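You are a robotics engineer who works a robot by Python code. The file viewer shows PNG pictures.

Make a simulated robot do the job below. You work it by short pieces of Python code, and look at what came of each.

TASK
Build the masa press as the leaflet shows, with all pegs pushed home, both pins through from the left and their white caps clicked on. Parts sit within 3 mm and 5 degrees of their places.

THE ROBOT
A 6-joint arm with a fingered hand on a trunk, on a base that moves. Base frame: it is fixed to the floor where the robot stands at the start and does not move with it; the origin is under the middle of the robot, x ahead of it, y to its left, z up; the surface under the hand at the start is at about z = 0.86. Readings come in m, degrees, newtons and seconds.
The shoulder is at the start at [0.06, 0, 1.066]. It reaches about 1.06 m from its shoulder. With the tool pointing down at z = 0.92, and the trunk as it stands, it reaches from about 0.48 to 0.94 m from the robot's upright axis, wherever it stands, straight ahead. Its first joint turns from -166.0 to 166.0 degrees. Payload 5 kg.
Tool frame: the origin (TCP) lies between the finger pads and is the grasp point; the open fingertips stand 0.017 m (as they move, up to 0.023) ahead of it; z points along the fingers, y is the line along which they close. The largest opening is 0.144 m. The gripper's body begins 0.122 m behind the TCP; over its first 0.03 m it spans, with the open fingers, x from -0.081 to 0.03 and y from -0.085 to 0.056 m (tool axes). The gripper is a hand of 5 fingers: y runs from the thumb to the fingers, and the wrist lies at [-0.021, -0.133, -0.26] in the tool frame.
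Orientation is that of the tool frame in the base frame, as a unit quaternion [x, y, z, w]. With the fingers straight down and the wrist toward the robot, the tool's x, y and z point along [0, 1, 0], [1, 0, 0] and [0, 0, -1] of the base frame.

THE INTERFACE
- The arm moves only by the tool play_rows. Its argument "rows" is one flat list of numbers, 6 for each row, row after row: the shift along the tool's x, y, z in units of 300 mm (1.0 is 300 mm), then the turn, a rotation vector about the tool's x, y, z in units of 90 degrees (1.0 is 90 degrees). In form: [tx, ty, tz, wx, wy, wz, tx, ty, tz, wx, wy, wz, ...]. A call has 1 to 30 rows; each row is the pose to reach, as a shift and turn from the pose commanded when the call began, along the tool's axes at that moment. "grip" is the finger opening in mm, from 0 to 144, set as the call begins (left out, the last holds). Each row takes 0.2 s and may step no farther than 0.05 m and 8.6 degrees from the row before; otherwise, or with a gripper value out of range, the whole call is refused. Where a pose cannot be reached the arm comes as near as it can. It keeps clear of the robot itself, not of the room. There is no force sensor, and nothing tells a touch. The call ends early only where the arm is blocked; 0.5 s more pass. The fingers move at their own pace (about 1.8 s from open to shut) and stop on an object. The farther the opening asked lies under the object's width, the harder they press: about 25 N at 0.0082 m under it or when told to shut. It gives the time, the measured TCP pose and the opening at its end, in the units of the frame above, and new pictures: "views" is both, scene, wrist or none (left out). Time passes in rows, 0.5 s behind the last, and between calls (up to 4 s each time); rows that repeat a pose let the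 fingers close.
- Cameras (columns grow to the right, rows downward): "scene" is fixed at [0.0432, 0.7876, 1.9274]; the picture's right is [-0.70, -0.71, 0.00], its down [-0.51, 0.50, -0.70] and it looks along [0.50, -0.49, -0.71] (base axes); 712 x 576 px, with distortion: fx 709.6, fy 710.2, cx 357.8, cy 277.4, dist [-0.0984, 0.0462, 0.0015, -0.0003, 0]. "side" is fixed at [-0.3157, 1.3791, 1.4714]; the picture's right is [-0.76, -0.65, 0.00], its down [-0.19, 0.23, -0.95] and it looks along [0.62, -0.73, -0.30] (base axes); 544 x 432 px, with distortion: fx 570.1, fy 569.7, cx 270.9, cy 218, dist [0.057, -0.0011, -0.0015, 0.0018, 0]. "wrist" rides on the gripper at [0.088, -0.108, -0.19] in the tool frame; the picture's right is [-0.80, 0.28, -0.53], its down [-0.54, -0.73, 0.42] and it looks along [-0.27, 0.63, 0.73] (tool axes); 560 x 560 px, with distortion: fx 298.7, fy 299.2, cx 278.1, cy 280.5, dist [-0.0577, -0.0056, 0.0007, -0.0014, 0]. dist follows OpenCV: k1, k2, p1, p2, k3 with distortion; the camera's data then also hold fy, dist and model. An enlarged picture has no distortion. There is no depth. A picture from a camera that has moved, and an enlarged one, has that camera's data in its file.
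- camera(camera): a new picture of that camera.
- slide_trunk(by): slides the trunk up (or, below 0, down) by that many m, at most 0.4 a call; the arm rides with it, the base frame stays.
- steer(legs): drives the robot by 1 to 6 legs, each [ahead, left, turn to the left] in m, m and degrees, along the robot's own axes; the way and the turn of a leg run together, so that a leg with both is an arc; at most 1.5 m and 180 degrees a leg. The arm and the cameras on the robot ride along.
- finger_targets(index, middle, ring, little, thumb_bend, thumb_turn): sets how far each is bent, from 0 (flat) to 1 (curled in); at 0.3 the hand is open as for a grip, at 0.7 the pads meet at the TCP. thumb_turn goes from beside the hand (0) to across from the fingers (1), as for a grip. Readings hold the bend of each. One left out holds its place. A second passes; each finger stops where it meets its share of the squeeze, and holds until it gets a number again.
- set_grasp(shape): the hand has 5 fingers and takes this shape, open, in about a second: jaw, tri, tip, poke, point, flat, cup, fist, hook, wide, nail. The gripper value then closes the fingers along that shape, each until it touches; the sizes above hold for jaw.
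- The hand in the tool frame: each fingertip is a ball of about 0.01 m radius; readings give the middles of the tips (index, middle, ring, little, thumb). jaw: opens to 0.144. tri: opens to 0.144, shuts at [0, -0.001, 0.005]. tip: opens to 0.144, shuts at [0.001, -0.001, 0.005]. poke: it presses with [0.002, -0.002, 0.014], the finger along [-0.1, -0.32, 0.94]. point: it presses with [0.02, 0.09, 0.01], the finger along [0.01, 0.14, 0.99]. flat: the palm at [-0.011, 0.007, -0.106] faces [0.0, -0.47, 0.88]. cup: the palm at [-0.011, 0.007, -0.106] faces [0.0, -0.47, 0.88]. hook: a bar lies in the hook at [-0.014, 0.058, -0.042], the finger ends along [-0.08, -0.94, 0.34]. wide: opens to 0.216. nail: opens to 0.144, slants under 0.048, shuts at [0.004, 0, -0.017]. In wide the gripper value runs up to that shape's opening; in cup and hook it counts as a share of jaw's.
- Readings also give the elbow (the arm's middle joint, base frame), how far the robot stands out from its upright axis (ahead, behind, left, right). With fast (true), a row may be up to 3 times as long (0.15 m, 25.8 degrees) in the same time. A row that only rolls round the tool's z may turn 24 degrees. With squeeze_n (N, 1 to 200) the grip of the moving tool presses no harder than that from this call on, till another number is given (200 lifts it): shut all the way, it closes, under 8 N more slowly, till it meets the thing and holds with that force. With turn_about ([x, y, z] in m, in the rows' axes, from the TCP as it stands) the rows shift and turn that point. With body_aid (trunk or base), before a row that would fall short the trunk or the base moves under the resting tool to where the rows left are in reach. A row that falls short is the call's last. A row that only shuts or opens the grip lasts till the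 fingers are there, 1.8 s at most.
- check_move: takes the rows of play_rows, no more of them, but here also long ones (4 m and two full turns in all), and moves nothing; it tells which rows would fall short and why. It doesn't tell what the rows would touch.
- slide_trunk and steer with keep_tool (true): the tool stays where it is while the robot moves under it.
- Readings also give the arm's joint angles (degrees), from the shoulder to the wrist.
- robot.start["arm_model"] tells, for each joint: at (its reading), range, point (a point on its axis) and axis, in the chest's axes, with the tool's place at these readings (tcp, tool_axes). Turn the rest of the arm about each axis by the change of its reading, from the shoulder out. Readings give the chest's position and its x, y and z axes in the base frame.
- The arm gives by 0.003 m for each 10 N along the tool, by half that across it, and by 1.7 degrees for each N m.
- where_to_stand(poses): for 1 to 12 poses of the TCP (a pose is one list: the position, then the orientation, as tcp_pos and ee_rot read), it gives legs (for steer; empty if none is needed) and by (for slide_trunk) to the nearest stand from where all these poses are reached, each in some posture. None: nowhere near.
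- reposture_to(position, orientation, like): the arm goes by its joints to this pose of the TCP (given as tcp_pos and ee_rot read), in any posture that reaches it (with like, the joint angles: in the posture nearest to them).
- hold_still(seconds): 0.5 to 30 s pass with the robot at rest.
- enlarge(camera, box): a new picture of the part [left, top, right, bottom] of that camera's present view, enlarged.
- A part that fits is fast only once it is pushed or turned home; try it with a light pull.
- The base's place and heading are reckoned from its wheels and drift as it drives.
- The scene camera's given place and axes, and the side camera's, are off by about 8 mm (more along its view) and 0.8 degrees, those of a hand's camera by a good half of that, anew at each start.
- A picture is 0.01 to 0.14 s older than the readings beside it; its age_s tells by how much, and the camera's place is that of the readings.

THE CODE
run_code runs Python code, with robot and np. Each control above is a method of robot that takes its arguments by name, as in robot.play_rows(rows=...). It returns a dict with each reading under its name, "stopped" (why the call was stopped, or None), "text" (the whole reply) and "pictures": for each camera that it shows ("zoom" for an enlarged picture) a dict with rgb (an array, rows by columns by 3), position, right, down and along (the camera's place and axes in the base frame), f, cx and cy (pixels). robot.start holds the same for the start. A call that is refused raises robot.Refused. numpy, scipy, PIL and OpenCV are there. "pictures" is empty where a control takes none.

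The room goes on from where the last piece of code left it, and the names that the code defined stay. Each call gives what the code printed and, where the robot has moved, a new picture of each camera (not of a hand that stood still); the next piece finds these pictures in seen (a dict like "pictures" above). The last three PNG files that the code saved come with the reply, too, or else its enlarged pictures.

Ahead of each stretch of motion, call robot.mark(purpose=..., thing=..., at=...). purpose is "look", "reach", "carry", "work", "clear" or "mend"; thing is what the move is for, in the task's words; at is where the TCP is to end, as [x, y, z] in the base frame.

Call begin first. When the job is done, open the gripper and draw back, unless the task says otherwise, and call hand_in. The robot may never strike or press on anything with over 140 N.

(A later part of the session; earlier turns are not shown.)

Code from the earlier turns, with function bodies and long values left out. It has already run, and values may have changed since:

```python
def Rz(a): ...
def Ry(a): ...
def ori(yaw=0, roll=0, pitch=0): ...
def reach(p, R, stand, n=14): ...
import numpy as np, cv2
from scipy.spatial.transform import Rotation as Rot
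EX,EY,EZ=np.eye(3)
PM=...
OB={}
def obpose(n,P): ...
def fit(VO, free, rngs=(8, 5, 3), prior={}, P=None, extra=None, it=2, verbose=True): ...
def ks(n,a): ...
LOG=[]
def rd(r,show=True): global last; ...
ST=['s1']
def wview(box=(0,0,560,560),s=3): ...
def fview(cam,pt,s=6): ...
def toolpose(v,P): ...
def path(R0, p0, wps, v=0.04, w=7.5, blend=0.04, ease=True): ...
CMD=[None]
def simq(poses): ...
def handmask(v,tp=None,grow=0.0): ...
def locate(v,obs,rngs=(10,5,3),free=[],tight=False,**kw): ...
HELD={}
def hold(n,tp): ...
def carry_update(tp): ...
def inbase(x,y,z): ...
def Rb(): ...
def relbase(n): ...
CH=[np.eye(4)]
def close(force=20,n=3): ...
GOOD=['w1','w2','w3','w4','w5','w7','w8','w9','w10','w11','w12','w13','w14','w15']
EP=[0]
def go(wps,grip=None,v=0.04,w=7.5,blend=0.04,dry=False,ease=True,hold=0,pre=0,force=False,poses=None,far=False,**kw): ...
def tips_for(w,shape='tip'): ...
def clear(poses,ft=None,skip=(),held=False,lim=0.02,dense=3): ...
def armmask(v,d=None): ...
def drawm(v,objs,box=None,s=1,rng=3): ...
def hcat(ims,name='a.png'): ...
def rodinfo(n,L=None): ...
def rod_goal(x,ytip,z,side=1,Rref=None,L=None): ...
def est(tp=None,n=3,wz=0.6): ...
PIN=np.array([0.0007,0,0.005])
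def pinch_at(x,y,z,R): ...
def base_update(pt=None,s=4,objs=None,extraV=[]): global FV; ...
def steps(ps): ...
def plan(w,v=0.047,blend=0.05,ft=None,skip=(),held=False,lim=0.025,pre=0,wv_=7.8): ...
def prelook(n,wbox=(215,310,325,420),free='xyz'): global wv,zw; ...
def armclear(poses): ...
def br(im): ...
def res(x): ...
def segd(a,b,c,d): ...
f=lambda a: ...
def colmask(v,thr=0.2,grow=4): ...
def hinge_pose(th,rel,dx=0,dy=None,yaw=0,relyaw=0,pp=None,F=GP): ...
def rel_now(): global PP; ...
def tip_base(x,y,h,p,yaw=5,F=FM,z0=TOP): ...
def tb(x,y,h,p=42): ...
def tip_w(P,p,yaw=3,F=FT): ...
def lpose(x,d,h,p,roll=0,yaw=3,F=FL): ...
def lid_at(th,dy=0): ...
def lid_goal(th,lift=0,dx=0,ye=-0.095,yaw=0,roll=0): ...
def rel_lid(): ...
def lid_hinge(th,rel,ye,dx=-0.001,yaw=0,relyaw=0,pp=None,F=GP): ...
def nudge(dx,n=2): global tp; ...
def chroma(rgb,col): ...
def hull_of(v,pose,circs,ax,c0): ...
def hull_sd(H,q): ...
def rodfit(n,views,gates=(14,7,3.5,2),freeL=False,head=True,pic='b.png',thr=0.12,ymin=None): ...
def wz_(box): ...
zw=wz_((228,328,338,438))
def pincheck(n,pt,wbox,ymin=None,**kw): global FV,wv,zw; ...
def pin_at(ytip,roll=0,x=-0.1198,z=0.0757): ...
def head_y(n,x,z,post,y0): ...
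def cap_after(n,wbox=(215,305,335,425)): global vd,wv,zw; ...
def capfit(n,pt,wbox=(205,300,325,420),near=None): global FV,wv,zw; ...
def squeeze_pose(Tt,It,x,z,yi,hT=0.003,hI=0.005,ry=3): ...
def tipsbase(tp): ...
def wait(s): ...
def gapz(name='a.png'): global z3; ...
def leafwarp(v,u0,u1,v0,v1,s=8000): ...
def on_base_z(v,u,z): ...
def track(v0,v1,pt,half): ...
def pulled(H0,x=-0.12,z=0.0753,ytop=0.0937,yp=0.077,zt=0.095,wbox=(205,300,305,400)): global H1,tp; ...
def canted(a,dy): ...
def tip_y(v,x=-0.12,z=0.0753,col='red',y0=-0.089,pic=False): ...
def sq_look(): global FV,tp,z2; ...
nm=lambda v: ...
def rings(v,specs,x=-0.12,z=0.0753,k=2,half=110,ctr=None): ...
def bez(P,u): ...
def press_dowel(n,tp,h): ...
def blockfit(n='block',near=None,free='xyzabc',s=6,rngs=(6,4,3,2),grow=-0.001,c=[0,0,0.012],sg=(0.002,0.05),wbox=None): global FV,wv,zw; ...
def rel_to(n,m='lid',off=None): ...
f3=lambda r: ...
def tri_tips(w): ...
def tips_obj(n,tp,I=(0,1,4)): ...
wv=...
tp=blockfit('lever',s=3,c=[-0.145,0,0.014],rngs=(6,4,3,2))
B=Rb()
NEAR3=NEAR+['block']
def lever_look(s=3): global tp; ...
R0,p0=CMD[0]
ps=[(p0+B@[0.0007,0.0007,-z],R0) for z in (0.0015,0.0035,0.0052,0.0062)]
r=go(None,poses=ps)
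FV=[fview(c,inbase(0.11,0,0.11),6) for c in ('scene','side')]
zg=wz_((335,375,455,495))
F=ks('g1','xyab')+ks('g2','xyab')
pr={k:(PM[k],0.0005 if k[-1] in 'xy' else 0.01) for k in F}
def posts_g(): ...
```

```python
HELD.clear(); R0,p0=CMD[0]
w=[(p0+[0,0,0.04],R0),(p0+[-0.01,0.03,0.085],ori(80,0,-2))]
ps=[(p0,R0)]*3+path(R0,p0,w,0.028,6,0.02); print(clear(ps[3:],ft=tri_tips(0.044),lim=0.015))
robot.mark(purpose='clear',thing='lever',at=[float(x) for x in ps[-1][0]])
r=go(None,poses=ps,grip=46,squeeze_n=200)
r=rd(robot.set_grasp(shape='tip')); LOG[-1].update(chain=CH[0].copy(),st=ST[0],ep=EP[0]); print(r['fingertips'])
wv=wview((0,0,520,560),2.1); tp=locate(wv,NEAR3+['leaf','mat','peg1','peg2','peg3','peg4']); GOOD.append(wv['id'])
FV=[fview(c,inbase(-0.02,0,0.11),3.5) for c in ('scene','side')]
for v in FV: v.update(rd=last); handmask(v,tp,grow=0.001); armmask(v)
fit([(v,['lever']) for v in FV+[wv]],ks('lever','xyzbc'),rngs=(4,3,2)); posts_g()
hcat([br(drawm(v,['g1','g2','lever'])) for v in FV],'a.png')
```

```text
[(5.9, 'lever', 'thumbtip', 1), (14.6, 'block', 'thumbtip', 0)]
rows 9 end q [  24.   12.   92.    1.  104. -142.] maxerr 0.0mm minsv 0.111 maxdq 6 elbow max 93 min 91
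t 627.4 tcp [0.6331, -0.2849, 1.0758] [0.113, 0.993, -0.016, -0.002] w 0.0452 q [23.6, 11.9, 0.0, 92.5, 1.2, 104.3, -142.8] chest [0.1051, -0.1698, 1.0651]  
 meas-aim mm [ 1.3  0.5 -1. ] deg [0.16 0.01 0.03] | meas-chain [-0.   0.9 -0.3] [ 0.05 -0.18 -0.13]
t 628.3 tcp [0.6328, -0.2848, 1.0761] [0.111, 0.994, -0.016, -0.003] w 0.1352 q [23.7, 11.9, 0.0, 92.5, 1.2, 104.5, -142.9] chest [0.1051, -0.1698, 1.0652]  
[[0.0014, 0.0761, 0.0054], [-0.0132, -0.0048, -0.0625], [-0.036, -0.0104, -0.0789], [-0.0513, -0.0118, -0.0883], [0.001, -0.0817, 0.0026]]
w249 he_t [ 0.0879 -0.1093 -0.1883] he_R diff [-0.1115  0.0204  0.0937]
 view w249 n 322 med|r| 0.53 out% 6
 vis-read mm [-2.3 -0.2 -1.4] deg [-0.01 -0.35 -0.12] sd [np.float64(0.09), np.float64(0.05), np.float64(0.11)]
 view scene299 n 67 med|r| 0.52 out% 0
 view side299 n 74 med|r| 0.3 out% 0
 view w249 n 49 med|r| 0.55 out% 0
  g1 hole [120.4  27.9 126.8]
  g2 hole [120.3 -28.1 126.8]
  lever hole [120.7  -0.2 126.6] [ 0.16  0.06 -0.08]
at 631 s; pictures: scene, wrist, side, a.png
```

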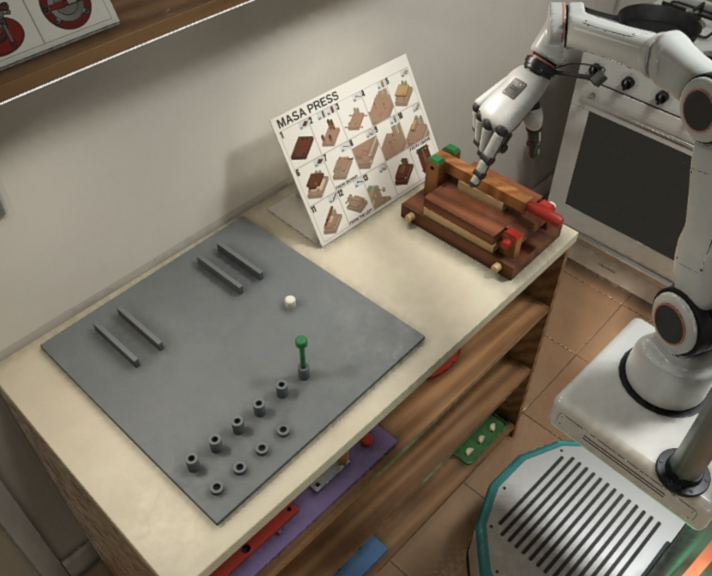

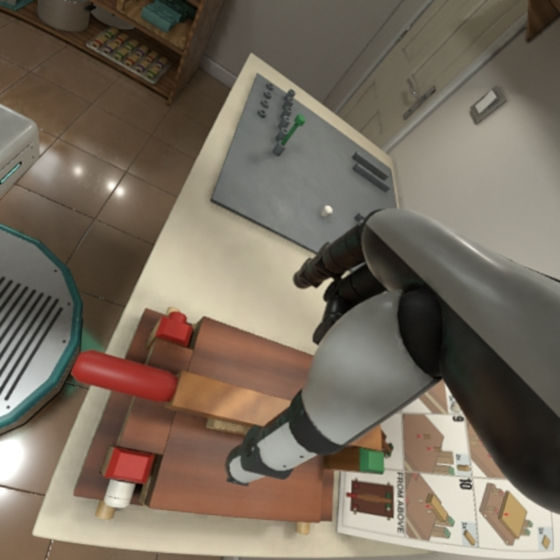

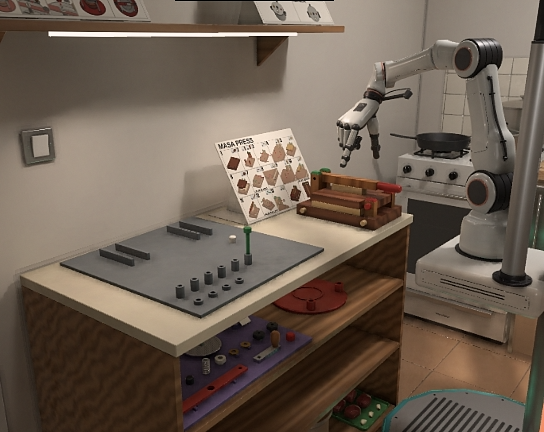

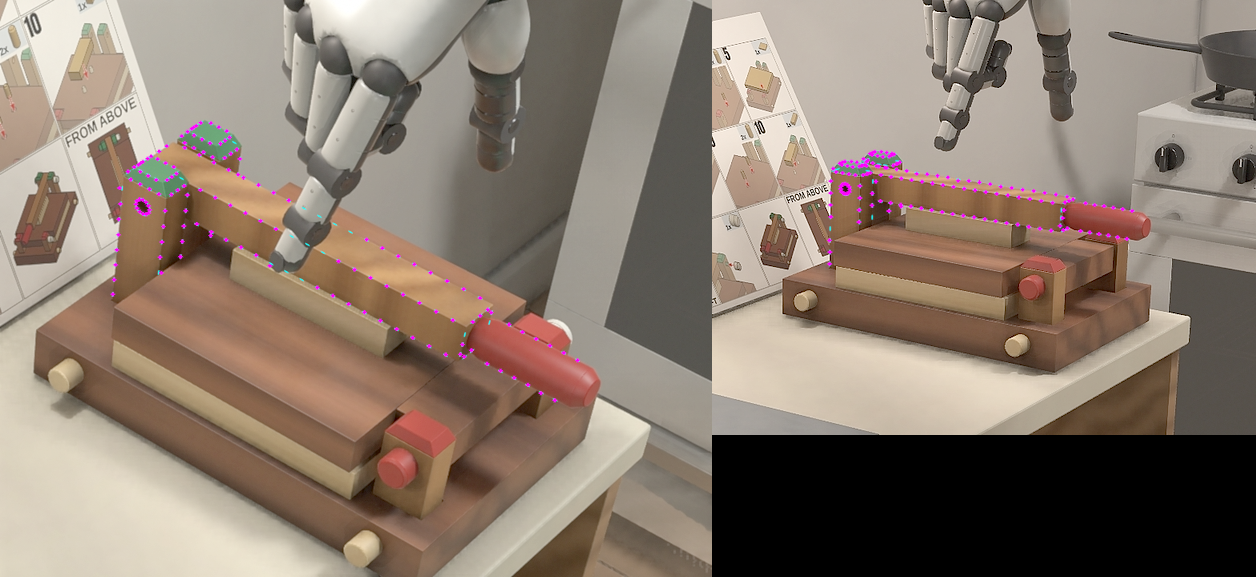

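```python
st=(0.1398,-0.1705,-0.71,1.066)
FVg=[fview(c,obpose('gpin',PM)[1]-[0,0,0.04],6) for c in ('scene','side')]
rodfit('gpin',FVg,gates=(5,3,2)); tg=obpose('gpin',PM)[1]; print(tg,obpose('gpin',PM)[0][:,2])
for y_ in (-50,-25,0,20,40,60,80):
    R_=ori(y_,35); g=(tg-[0,0,0.007]-R_@PIN,R_); print(y_,f3(reach(g[0],R_,st)),clear([g],ft=tips_for(0.032),lim=0.04))
Rins=B@Ry(6)@ori(0,-55)
for y_ in (0.155,0.10,0.062,0.047):
    g=pinch_at(0.1203,y_,0.1268,Rins); print(y_,f3(reach(g[0],Rins,st)),clear([g],ft=tips_for(0.02),lim=0.04,skip=('gpin',)))
```

```text
L 108.0 [('scene', 0, 112, 0.45, -0.26), ('scene', 1, 98, 0.52, -0.73), ('side', 0, 117, 0.19, -0.37), ('side', 1, 59, 0.63, -0.73)]
  gpin top mm [-21.1 581.3 117.1] tip [-20.2 580.5   9.2] axis [-0.0084  0.008   0.9999]
[0.6851 0.2901 0.9718] [-0.0086  0.0077  0.9999]
-50 ([-60, 23, 103, -79, 65, 142], 0.0, 0.104) [(5.4, 'gpin', 'indextip', 0)]
-25 ([-52, 14, 115, -83, 34, 141], 0.0, 0.06) [(5.4, 'gpin', 'indextip', 0)]
0 ([-40, 13, 117, -60, 2, 110], 0.0, 0.004) [(5.4, 'gpin', 'indextip', 0)]
20 ([-32, 18, 111, 68, 23, -47], 0.0, 0.042) [(5.4, 'gpin', 'indextip', 0)]
40 ([-27, 26, 98, 53, 47, -60], 0.0, 0.083) [(5.5, 'gpin', 'indextip', 0)]
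60 ([-25, 37, 81, 37, 70, -72], 0.0, 0.099) [(5.4, 'gpin', 'thumbtip', 0)]
80 ([-26, 50, 58, 22, 95, -85], 0.0, 0.078) [(5.4, 'gpin', 'thumbtip', 0)]
0.155 ([-26, 30, 93, -90, 71, 21], 0.0, 0.107) []
0.1 ([-20, 27, 98, -91, 65, 23], 0.0, 0.105) [(30.7, 'lid', 'thumbtip', 0)]
0.062 ([-17, 25, 100, -92, 61, 24], 0.0, 0.101) [(10.3, 'g1', 'indextip', 0), (30.5, 'lid', 'thumbtip', 0), (35.2, 'lever', 'indextip', 0)]
0.047 ([-15, 25, 101, -92, 60, 24], 0.0, 0.1) [(-4.4, 'g1', 'indextip', 0), (20.2, 'lever', 'indextip', 0), (30.5, 'lid', 'thumbtip', 0)]
at 633 s; pictures: b.png
```

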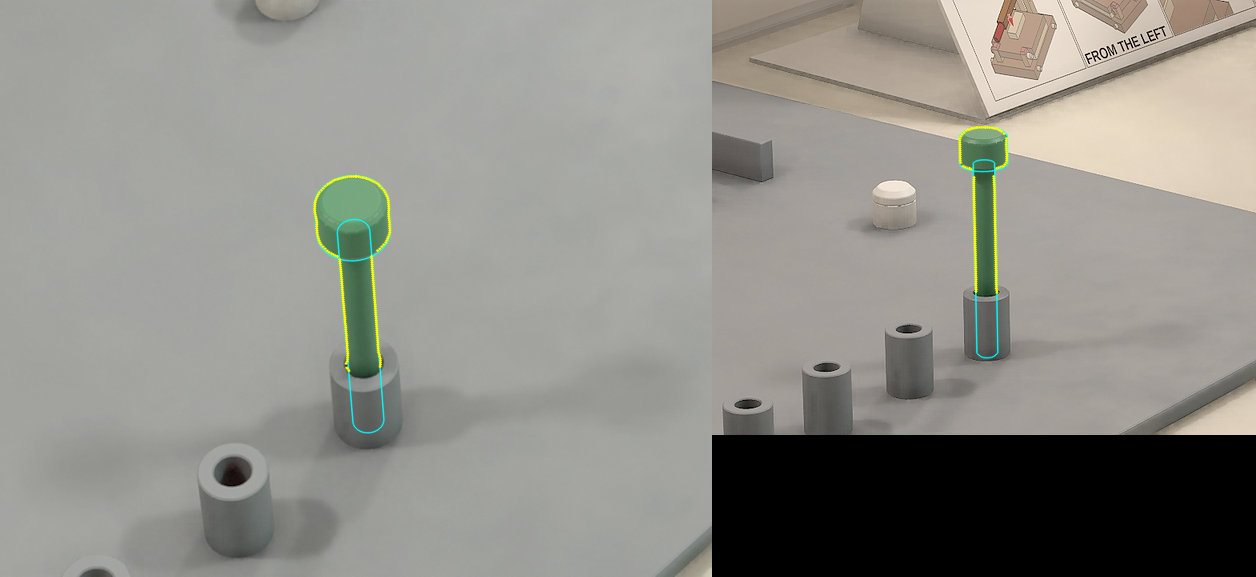

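```python
CMD[0]=est(tp); R0,p0=CMD[0]
Rp=ori(45,35); gp=(tg-[0,0,0.007]-Rp@PIN,Rp)
w=[(np.array([0.66,0.0,1.09]),ori(60,15,-3)),(gp[0]-Rp[:,2]*0.08,ori(47,32)),(gp[0]-Rp[:,2]*0.03,Rp)]
ps=plan(w,ft=tips_for(0.032),blend=0.04); print(clear(ps[:5],lim=0.03),armclear(ps))
robot.mark(purpose='reach',thing='green pin',at=[float(x) for x in gp[0]])
r=go(None,poses=ps,grip=32,squeeze_n=200)
tp=prelook('gpin',wbox=(190,300,330,440)); hcat([br(drawm(zw,['gpin','gs']))],'a.png')
```

```text
est-vis mm [ 0.6 -0.1  0.3] deg [-0.01  0.09  0.01]
n 14 maxstep 46.0 4.4 | rows 14 end q [-25.  27.  92.  44.  56. -60.] maxerr 0.0mm minsv 0.096 maxdq 10 elbow max 100 min 88
  [(16.0, 'gpin', 'indextip', 13)]
[] {}
rows 14 end q [-25.  27.  92.  44.  56. -60.] maxerr 0.0mm minsv 0.096 maxdq 10 elbow max 100 min 88
t 636.9 tcp [0.6886, 0.2486, 0.9992] [0.388, 0.87, 0.124, -0.276] w 0.0313 q [-24.8, 27.0, 0.0, 91.8, 44.7, 56.4, -60.6] chest [0.1055, -0.1688, 1.0659]  
 meas-aim mm [1.7 0.6 2.1] deg [ 0.25  0.12 -0.09] | meas-chain [-0.4  0.8  0.9] [ 0.06 -0.11 -0.14]
w250 he_t [ 0.0865 -0.1088 -0.1905] he_R diff [-0.0304  0.1262  0.0838]
 view w250 n 285 med|r| 0.36 out% 5
 vis-read mm [-0.1  1.3  0.1] deg [-0.07 -0.11 -0.15] sd [np.float64(0.08), np.float64(0.08), np.float64(0.11)]
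gpin origin in tool mm [ 3.2 -2.6 30.9] tips [0.0008, 0.0262, 0.0053] [0.0003, -0.0272, 0.0041]
at 637 s; pictures: scene, wrist, side, a.png
```

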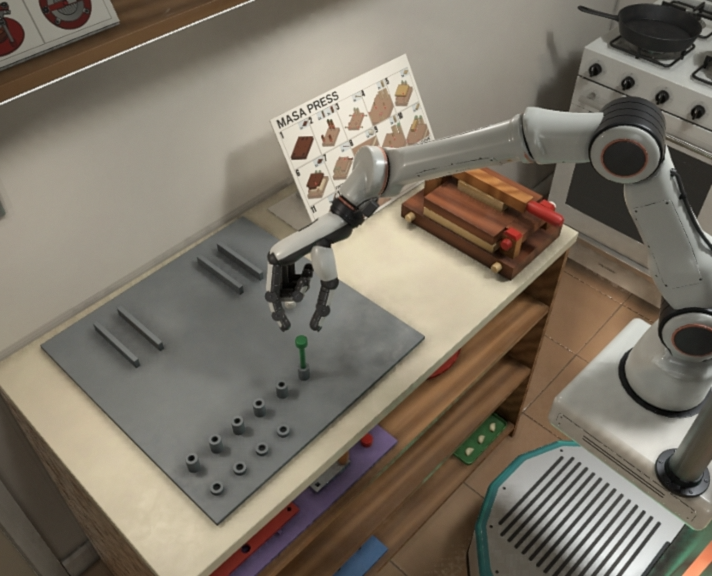

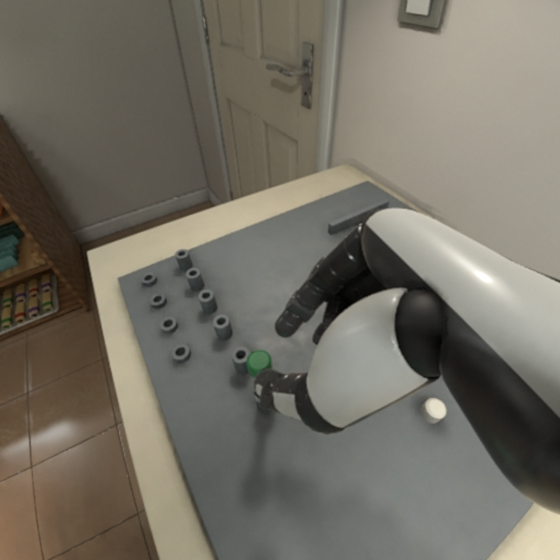

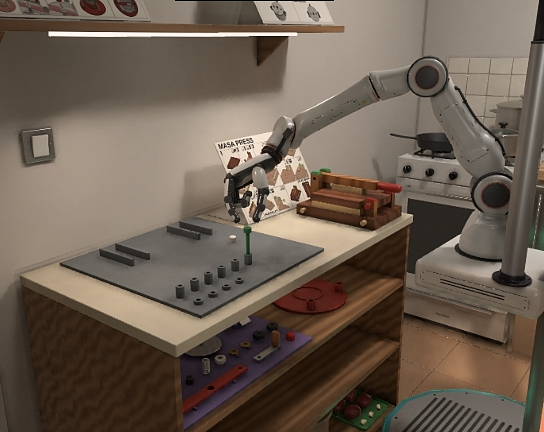

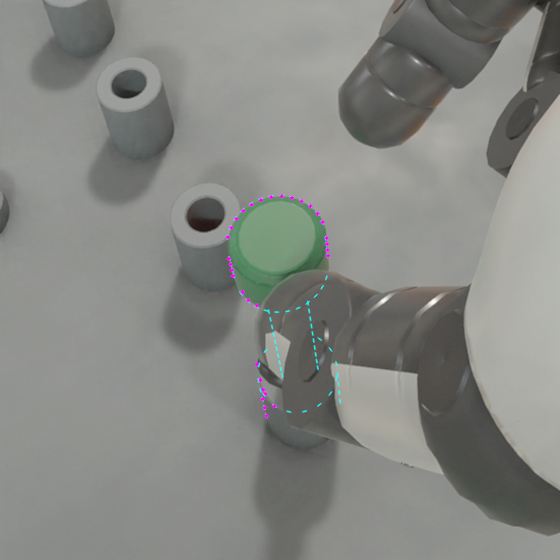

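```python
CMD[0]=est(tp); R0,p0=CMD[0]
mid_=(np.array(last['fingertips'][0])+np.array(last['fingertips'][4]))/2
gp=(tg-[0,0,0.0068]-Rp@[0.0007,-0.0008,0.0052],Rp)
ps=path(R0,p0,[(gp[0]-Rp[:,2]*0.018,Rp),gp],0.011,5,0.004)
r=go(None,poses=ps)
tp=prelook('gpin',wbox=(200,300,320,420)); a_=[tp[1]+tp[0]@np.array(last['fingertips'][i])-tg for i in (0,4)]; print([(Rz(45).T@a*1000).round(1) for a in a_])
b_=[Rz(45).T@a for a in a_]
if abs(b_[0][1]+b_[1][1])/2<0.0015 and -0.009<(b_[0][2]+b_[1][2])/2<-0.005 and abs(b_[0][0]+b_[1][0])/2<0.003:
    r=close(18,3)
    wv=wview((0,0,520,560),2.1); tp=locate(wv,[k for k in OB if k not in('gpin','table')]); GOOD.append(wv['id']); zw=wz_((200,300,320,420))
    FVg=[fview(c,tg-[0,0,0.03],6) for c in ('scene','side')]
    rodfit('gpin',[zw]+FVg,gates=(5,3,2)); hold('gpin',tp)
else: hcat([br(drawm(zw,['gpin','gs']))],'a.png')
```

```text
est-vis mm [ 0.1 -0.5 -0.2] deg [0.   0.05 0.07]
rows 5 end q [-27.  28.  94.  48.  53. -63.] maxerr 0.0mm minsv 0.092 maxdq 1 elbow max 94 min 92
t 638.8 tcp [0.6777, 0.2595, 0.9737] [0.389, 0.87, 0.124, -0.277] w 0.0313 q [-26.3, 27.8, 0.0, 94.4, 48.6, 53.2, -62.9] chest [0.1055, -0.1688, 1.0659]  
 meas-aim mm [ 1.7 -1.7  0.8] deg [ 0.25  0.24 -0.17] | meas-chain [ 1.  -0.2  1.3] [ 0.22  0.06 -0.35]
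w251 he_t [ 0.0869 -0.1094 -0.189 ] he_R diff [ 0.072   0.0338 -0.0975]
 view w251 n 261 med|r| 0.37 out% 3
 vis-read mm [-0.6  1.5 -0.6] deg [-0.11 -0.11 -0.02] sd [np.float64(0.06), np.float64(0.11), np.float64(0.16)]
gpin origin in tool mm [ 5.2 -1.5  0.4] tips [0.0008, 0.0262, 0.0053] [0.0003, -0.0272, 0.0041]
[array([27.7, -0.9, -6.6]), array([-25.7,  -1.8,  -5.9])]
rows 3 end q [-27.  28.  94.  48.  53. -63.] maxerr 0.0mm minsv 0.092 maxdq 0 elbow max 94 min 94
t 640.7 tcp [0.6776, 0.2595, 0.9736] [0.389, 0.87, 0.124, -0.277] w 0.0167 q [-26.3, 27.8, 0.0, 94.4, 48.6, 53.2, -62.8] chest [0.1055, -0.1688, 1.0659]  
 meas-aim mm [ 1.6 -1.7  0.7] deg [ 0.25  0.24 -0.17] | meas-chain [ 0.5 -0.1  0.8] [ 0.2   0.05 -0.31]
 tips [0.0021, 0.0174, 0.0061] [0.0004, -0.0201, 0.0033]
w252 he_t [ 0.087  -0.1091 -0.1891] he_R diff [ 0.1211  0.0331 -0.0691]
 view w252 n 242 med|r| 0.32 out% 4
 vis-read mm [-0.4  1.2 -0.6] deg [-0.11 -0.04  0.01] sd [np.float64(0.09), np.float64(0.14), np.float64(0.19)]
 L 108.0 [('wrist', 1, 120, 0.75, 0.09), ('scene', 0, 111, 0.51, -0.56), ('scene', 1, 88, 0.88, -0.86), ('side', 0, 116, 0.23, -0.56), ('side', 1, 49, 0.95, 0.03)]
  gpin top mm [-21.3 581.7 117.3] tip [-19.5 580.5   9.3] axis [-0.0163  0.0113  0.9998]
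held gpin t [ 0.0059 -0.0011  0.0006] axes [[-0.566, 0.709, -0.421], [0.573, 0.705, 0.418], [0.593, -0.005, -0.805]]
at 641 s; pictures: scene, wrist, side, b.png
```

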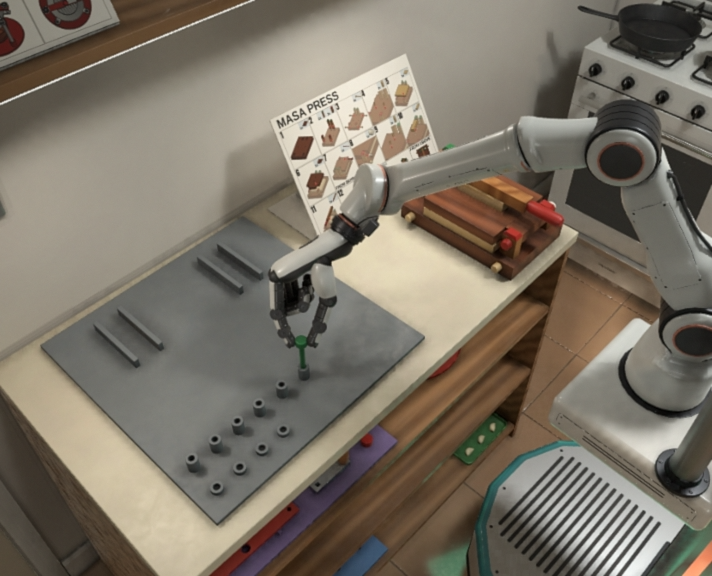

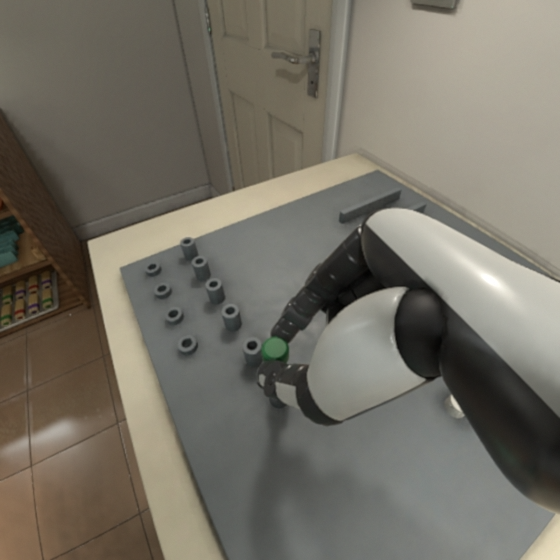

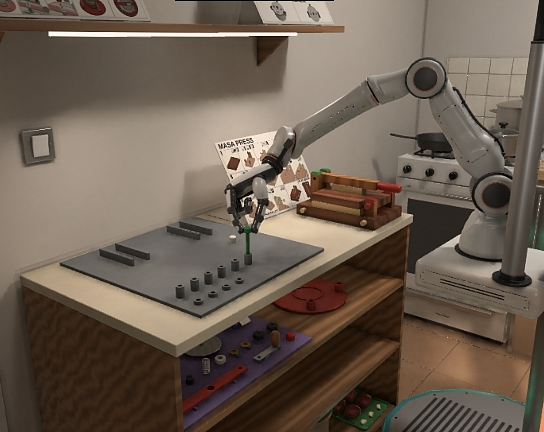

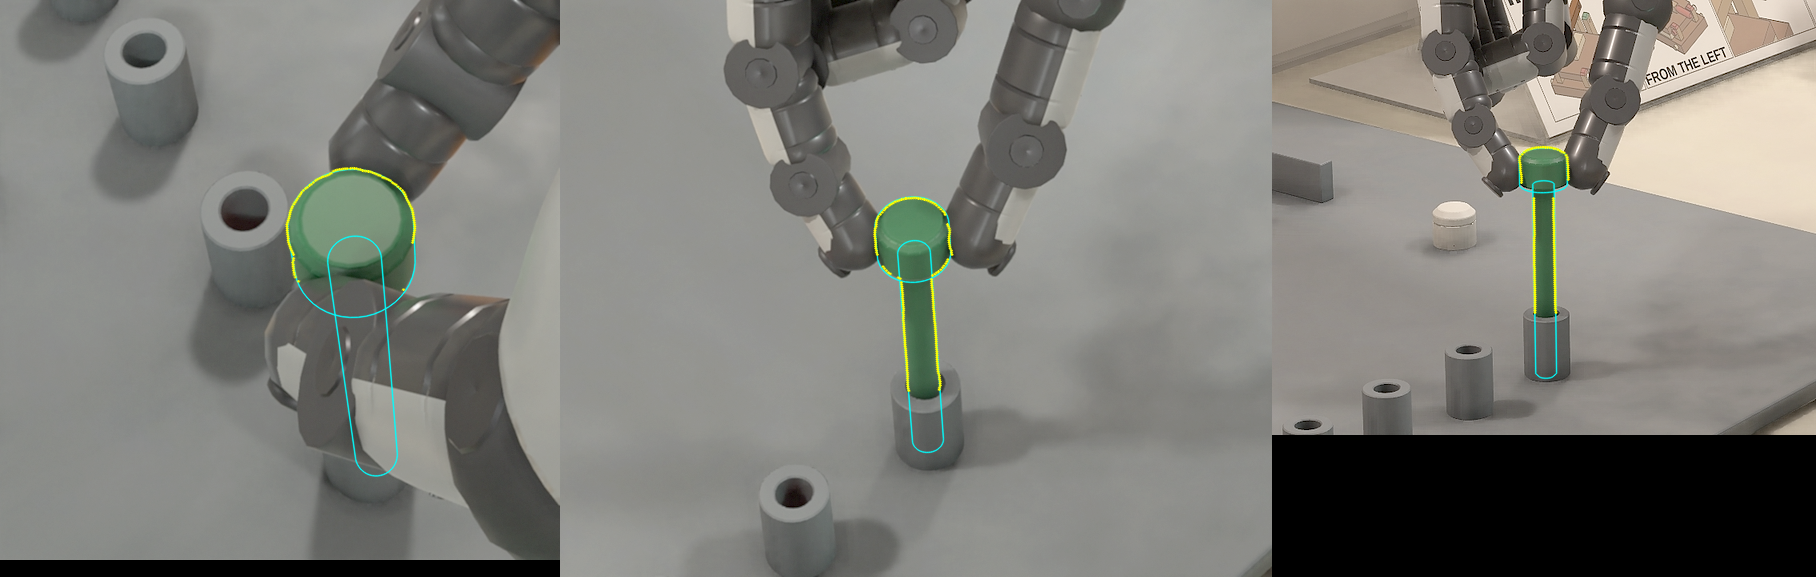

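```python
CMD[0]=est(tp); R0,p0=CMD[0]; ax=obpose('gpin',PM)[0][:,2]; ax=(ax+EZ)/2
B=Rb(); GX,GZ=0.1204,0.1268; YP=0.0279+PM['poY']/2
gl=rod_goal(GX,YP+0.018,GZ,1,Rins); print('tilt',np.degrees(Rot.from_matrix(gl[1]@Rins.T).as_rotvec()))
ps=[(p0+ax*z,R0) for z in (0.004,0.012,0.024)]
sv_=CMD[0]; CMD[0]=(R0,ps[-1][0])
w=[(p0+ax*0.06,R0),(np.array([0.72,0.10,1.07]),ori(20,-12,-8)),(gl[0]+B@[-0.012,0.05,0.02],Rot.from_matrix([gl[1],gl[1],gl[1],gl[1],gl[1],ori(20,-12,-8)]).mean().as_matrix()),gl]
ps+=path(*CMD[0],w,0.04,6.0,0.035); CMD[0]=sv_
print(steps(ps),simq(ps)[0]); print(clear(ps,held=True,lim=0.04,skip=('gs','mat','table')),armclear(ps))
```

```text
est-vis mm [-0.3  0.1 -0. ] deg [-0.05 -0.07  0.06]
tilt [ 1.3141  0.049  -0.4241]
(array([ 4.,  8., 12., 16., 20., 21., 22., 22., 22., 22., 22., 22., 22., 26., 33., 35., 35., 35., 35., 36., 32., 16.]), array([0. , 0. , 0. , 0. , 2.5, 5.2, 5.9, 5.9, 5.9, 5.9, 5.9, 5.9, 5.8, 5.8, 5.8, 5.9, 5.9, 5.9, 5.8, 5.5, 4.2, 1.9])) rows 22 end q [-26.  29.  93. -88.  71.  20.] maxerr 0.0mm minsv 0.092 maxdq 10 elbow max 95 min 92
[(15.3, 'g1', 'PART', 21)] {}
at 641 s; pictures: none, as the robot has not moved
```

```python
robot.mark(purpose='carry',thing='green pin',at=[float(x) for x in rod_goal(GX,YP,GZ,1,Rins)[0]])
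r=go(None,poses=ps); print(r['fingertips'][0],r['fingertips'][4])
NEAR=['base','r1','r2','g1','g2','plate','lid','block','lever']
base_update()
tp=pincheck('gpin',inbase(GX,0.10,GZ),(205,255,385,435),ymin=0.045)
```

```text
rows 22 end q [-26.  29.  93. -88.  71.  20.] maxerr 0.0mm minsv 0.092 maxdq 10 elbow max 95 min 92
t 645.6 tcp [0.8107, -0.1614, 0.9914] [0.621, 0.641, -0.354, 0.278] w 0.017 q [-25.2, 28.8, 0.0, 92.4, -87.3, 70.5, 19.5] chest [0.1057, -0.1692, 1.0659]  
 meas-aim mm [ 1.1 -4.   0.9] deg [ 0.4   0.26 -0.19] | meas-chain [ 0.7 -2.6  1.1] [ 0.37  0.01 -0.12]
[0.0027, 0.016, 0.006] [0.0006, -0.0202, 0.0039]
 view scene303 n 248 med|r| 0.52 out% 4
 view side303 n 419 med|r| 0.29 out% 5
 base moved mm [-0. -0.] deg -0.07 now [ 0.7279 -0.2901  0.8547] 2.07
w253 he_t [ 0.0894 -0.1082 -0.1896] he_R diff [-0.0753  0.0393  0.0811]
 view w253 n 231 med|r| 0.5 out% 6
 vis-read mm [-0.5  1.9 -1.4] deg [-0.05 -0.01 -0.13] sd [np.float64(0.08), np.float64(0.05), np.float64(0.05)]
 view w253 n 150 med|r| 0.32 out% 2
  gpin top mm [120.8 163.8 126.4] tip [120.3  55.8 125.7] axis [0.0042 1.     0.0066]
Traceback (most recent call last):
  File "code404", line 5, in <module>
    tp=pincheck('gpin',inbase(GX,0.10,GZ),(205,255,385,435),ymin=0.045)
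  File "code269", line 10, in pincheck
    rodfit(n,[zw]+FV,ymin=ymin,**kw); hold(n,tp); return tp
    ~~~~~~^^^^^^^^^^^^^^^^^^^^^^^^^^
  File "code267", line 17, in rodfit
    c=chroma(v['rgb'],col); m=(c>thr).astype(np.uint8); cs=cv2.findContours(m,cv2.RETR_LIST,cv2.CHAIN_APPROX_NONE)[0]; q=np.vstack([k[:,0] for k in cs if len(k)>25]).astype(float)
                                                                                                                         ~~~~~~~~~^^^^^^^^^^^^^^^^^^^^^^^^^^^^^^^^^^^
ValueError: need at least one array to concatenate
at 646 s; pictures: scene, wrist, side, 3461_zoom.png, 3462_zoom.png, 3463_zoom.png
```

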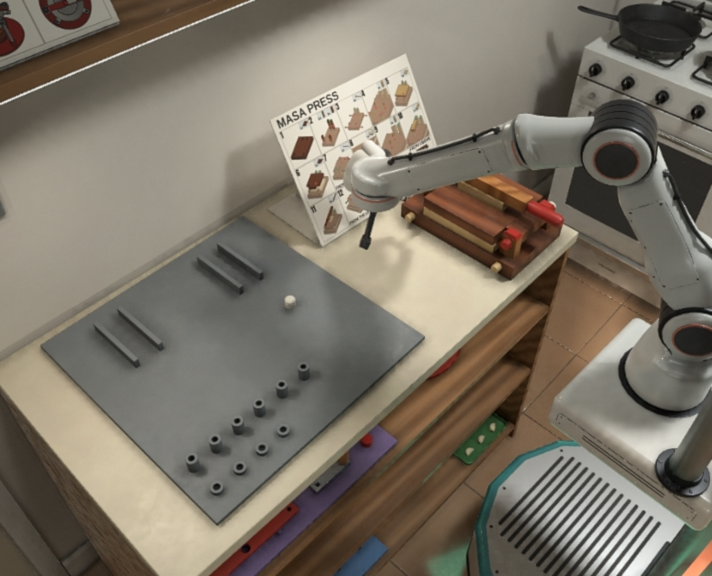

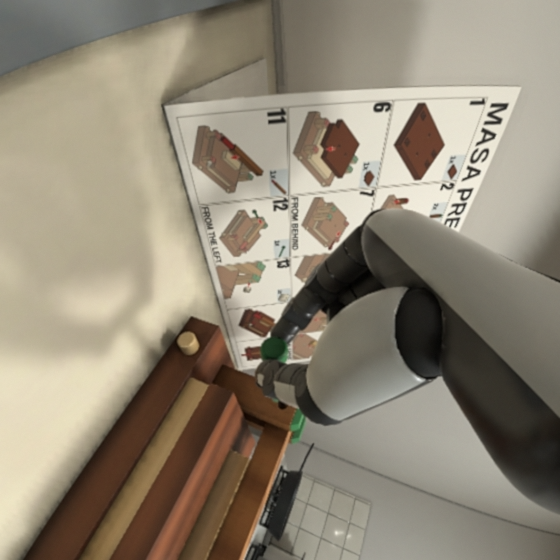

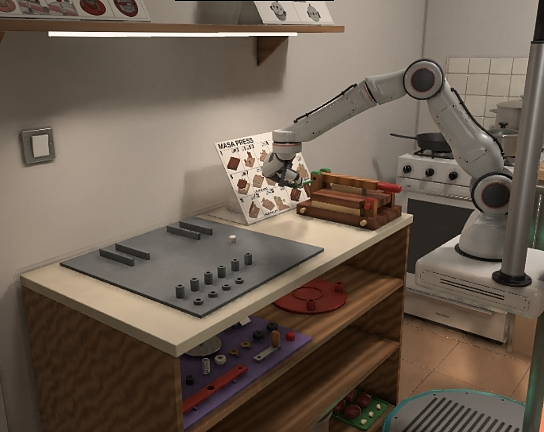

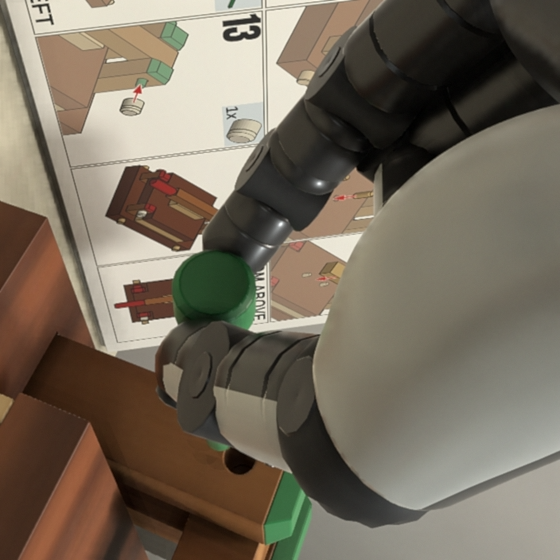

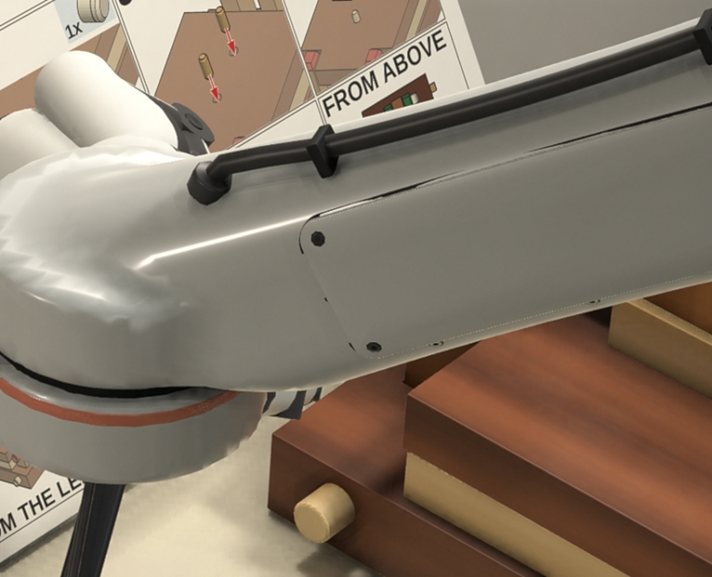

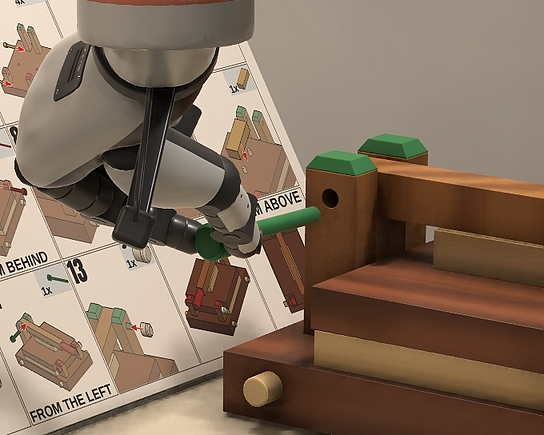

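```python
def gcheck(ymin=0.042,gates=(14,7,3.5,2),wbox=(215,320,335,440),pt=None):
    global wv,zw,FV,tp
    wv=wview((0,0,520,560),2.1); obs=NEAR+['leaf','mat','peg1','peg2','peg3','peg4']; tp=locate(wv,obs); GOOD.append(wv['id'])
    zw=wz_(wbox); zw.update(col=False); fit([(wv,obs),(zw,NEAR)],ks(wv['id'],'xyzabc'),rngs=(4,3,2)); tp=toolpose(wv,PM); carry_update(tp); rodinfo('gpin')
    FV=[fview('side',inbase(GX,0.08,GZ) if pt is None else pt)]
    rodfit('gpin',[zw]+FV,ymin=ymin,gates=gates); hold('gpin',tp); return tp
tp=gcheck()
```

```text
w254 he_t [ 0.0894 -0.1082 -0.1896] he_R diff [-0.0753  0.0393  0.0811]
 view w254 n 264 med|r| 0.47 out% 6
 vis-read mm [-0.5  1.9 -1.3] deg [-0.05 -0.02 -0.13] sd [np.float64(0.07), np.float64(0.05), np.float64(0.05)]
 view w254 n 183 med|r| 0.46 out% 1
  gpin top mm [120.8 163.7 126.4] tip [120.3  55.7 125.6] axis [0.0042 1.     0.0072]
 L 108.0 [('wrist', 0, 11, 0.25, 0.21), ('wrist', 1, 125, 0.81, -0.1), ('side', 0, 58, 0.43, -0.93), ('side', 1, 29, 0.63, -0.17)]
  gpin top mm [120.6 163.5 125.7] tip [119.5  55.6 120.9] axis [0.0102 0.999  0.0442]
held gpin t [ 0.0063 -0.0013  0.0012] axes [[-0.582, 0.709, -0.398], [0.588, 0.705, 0.397], [0.562, -0.003, -0.827]]
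at 646 s; pictures: b.png
```

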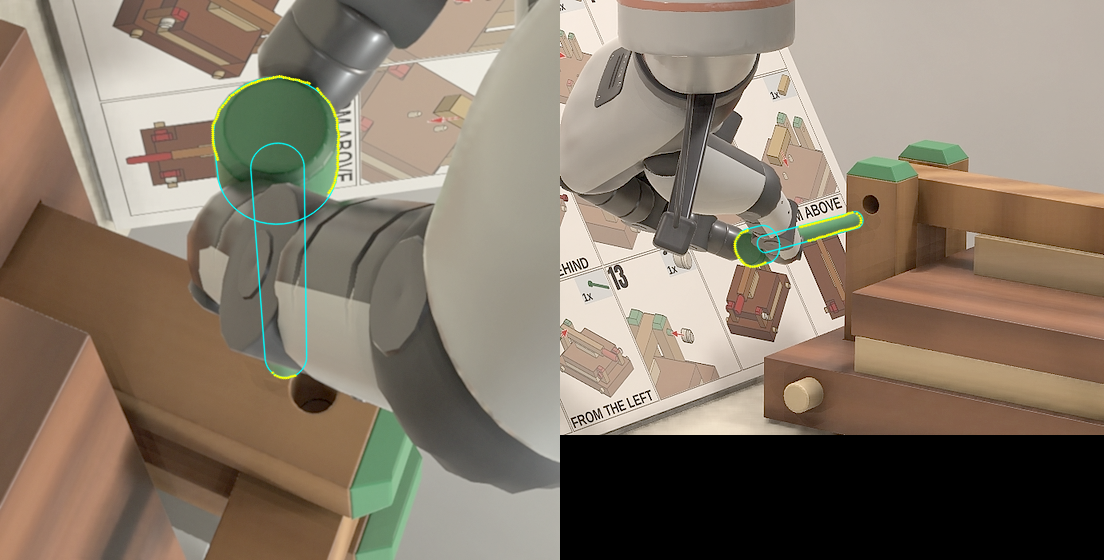

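```python
B=Rb(); CMD[0]=est(tp); R0,p0=CMD[0]
gl=rod_goal(GX,YP+0.005,GZ,1)
ps=path(R0,p0,[gl],0.005,1.2,0.0,ease=False); r=go(None,poses=ps); print(r['fingertips'][0],r['fingertips'][4])
tp=gcheck(gates=(7,3.5,2))
```

```text
est-vis mm [-0.1  0.1  0. ] deg [-0.07 -0.01  0.04]
rows 3 end q [-25.  29.  93. -90.  71.  20.] maxerr 0.0mm minsv 0.106 maxdq 1 elbow max 93 min 93
t 646.5 tcp [0.8099, -0.1699, 0.9928] [0.61, 0.636, -0.37, 0.295] w 0.017 q [-25.1, 29.1, 0.0, 93.4, -90.4, 71.5, 19.5] chest [0.1056, -0.1691, 1.0659]  
 meas-aim mm [-0.1  0.1  1.5] deg [-0.41  0.11  0.16] | meas-chain [ 0.  -0.5  1.2] [-0.1   0.11 -0.03]
[0.0027, 0.016, 0.006] [0.0006, -0.0202, 0.0039]
w255 he_t [ 0.089  -0.1074 -0.1878] he_R diff [0.0258 0.0469 0.1365]
 view w255 n 262 med|r| 0.52 out% 4
 vis-read mm [-0.6  0.3 -1.6] deg [-0.06 -0.03 -0.18] sd [np.float64(0.06), np.float64(0.05), np.float64(0.04)]
 view w255 n 186 med|r| 0.5 out% 2
  gpin top mm [119.7 153.1 126.7] tip [119.7  45.1 127.5] axis [ 0.0001  1.     -0.0072]
 L 108.0 [('wrist', 0, 12, 0.15, 0.14), ('wrist', 1, 128, 0.79, -0.1), ('side', 0, 59, 0.31, -0.62), ('side', 1, 27, 0.54, -0.06)]
  gpin top mm [119.6 153.3 126.7] tip [119.2  45.3 127.8] axis [ 0.0043  0.9999 -0.0099]
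held gpin t [ 0.0064 -0.0013  0.001 ] axes [[-0.583, 0.709, -0.397], [0.585, 0.705, 0.401], [0.564, 0.001, -0.826]]
at 647 s; pictures: scene, wrist, side, b.png
```

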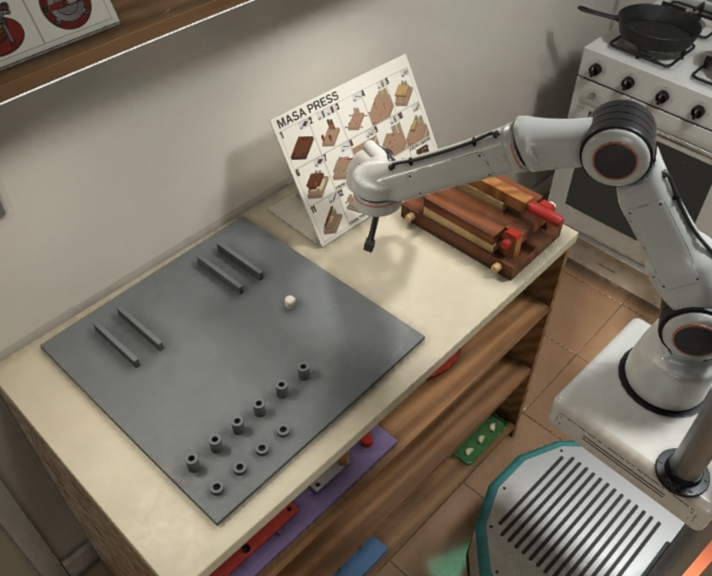

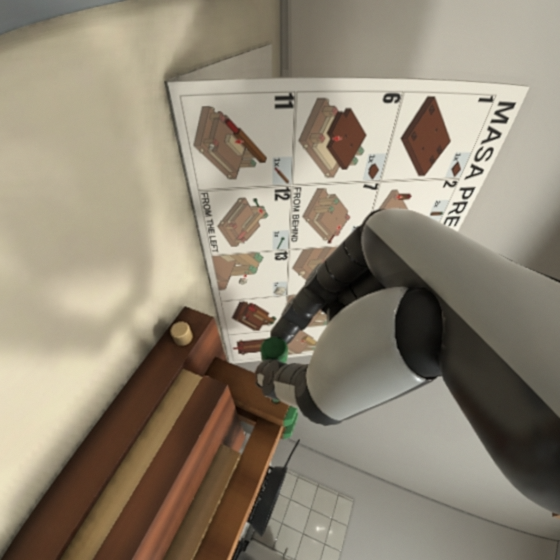

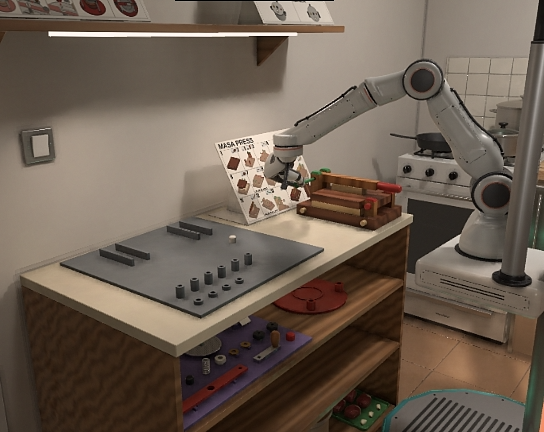

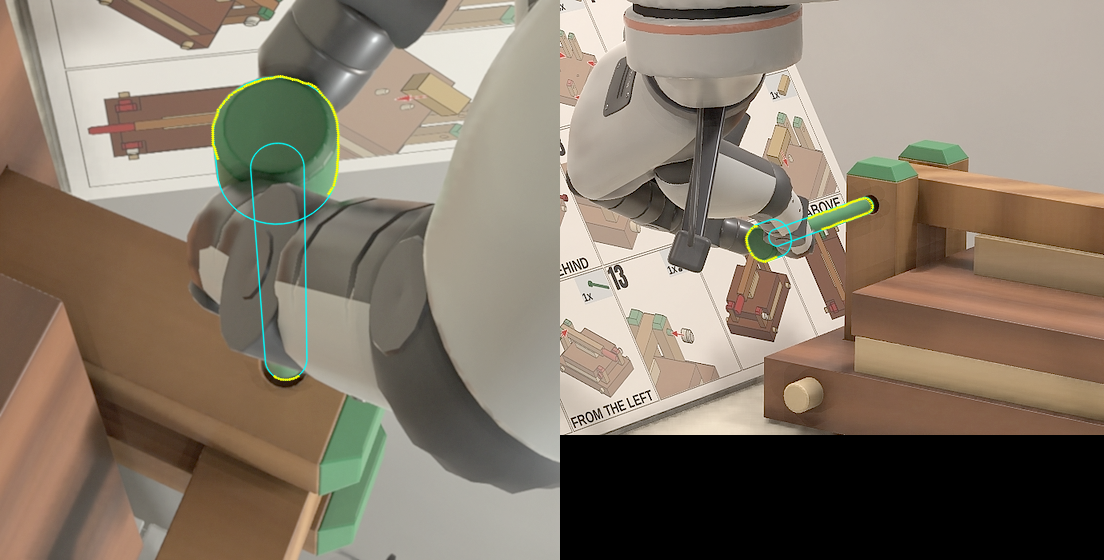

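```python
CMD[0]=est(tp); R0,p0=CMD[0]
ps=[rod_goal(GX,y,GZ,1) for y in (0.0425,0.0395,0.036,0.031,0.025,0.020)]
robot.mark(purpose='work',thing='green pin: push it through from the left',at=[float(x) for x in rod_goal(GX,-0.048,GZ,1)[0]])
r=go(None,poses=ps); print(r['fingertips'][0],r['fingertips'][4])
tp=gcheck(gates=(7,3.5,2))
```

```text
est-vis mm [ 0.4 -0.2  0.1] deg [ 0.22 -0.06  0.01]
rows 6 end q [-23.  28.  96. -90.  68.  20.] maxerr 0.0mm minsv 0.107 maxdq 1 elbow max 96 min 94
t 648.0 tcp [0.8102, -0.1952, 0.9916] [0.609, 0.638, -0.366, 0.297] w 0.0163 q [-22.7, 27.3, 0.0, 96.2, -91.0, 68.1, 21.1] chest [0.1056, -0.1693, 1.0658]  
 meas-aim mm [ 0.5 -0.2  0.3] deg [-0.34 -0.26  0.35] | meas-chain [ 0.3 -0.7 -0.1] [-0.22 -0.19  0.15]
[0.0016, 0.0171, 0.006] [0.0006, -0.0202, 0.0039]
w256 he_t [ 0.0877 -0.1088 -0.1893] he_R diff [-0.0766  0.1586  0.0815]
 view w256 n 248 med|r| 0.57 out% 2
 vis-read mm [-1.8  0.9 -0.3] deg [ 0.    0.04 -0.09] sd [np.float64(0.06), np.float64(0.07), np.float64(0.05)]
 view w256 n 166 med|r| 0.56 out% 1
  gpin top mm [119.2 128.6 126.7] tip [119.7  20.6 127.3] axis [-0.0048  1.     -0.0051]
 L 108.0 [('wrist', 1, 126, 0.65, -0.04), ('side', 0, 24, 0.33, -0.36), ('side', 1, 28, 0.51, -0.14)]
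  gpin top mm [120.1 127.3 126.4] tip [120.9  19.3 127.3] axis [-0.0079  0.9999 -0.0077]
held gpin t [ 0.0058 -0.0004  0.0022] axes [[-0.58, 0.709, -0.4], [0.585, 0.705, 0.401], [0.566, -0.001, -0.824]]
at 648 s; pictures: scene, wrist, side, b.png
```

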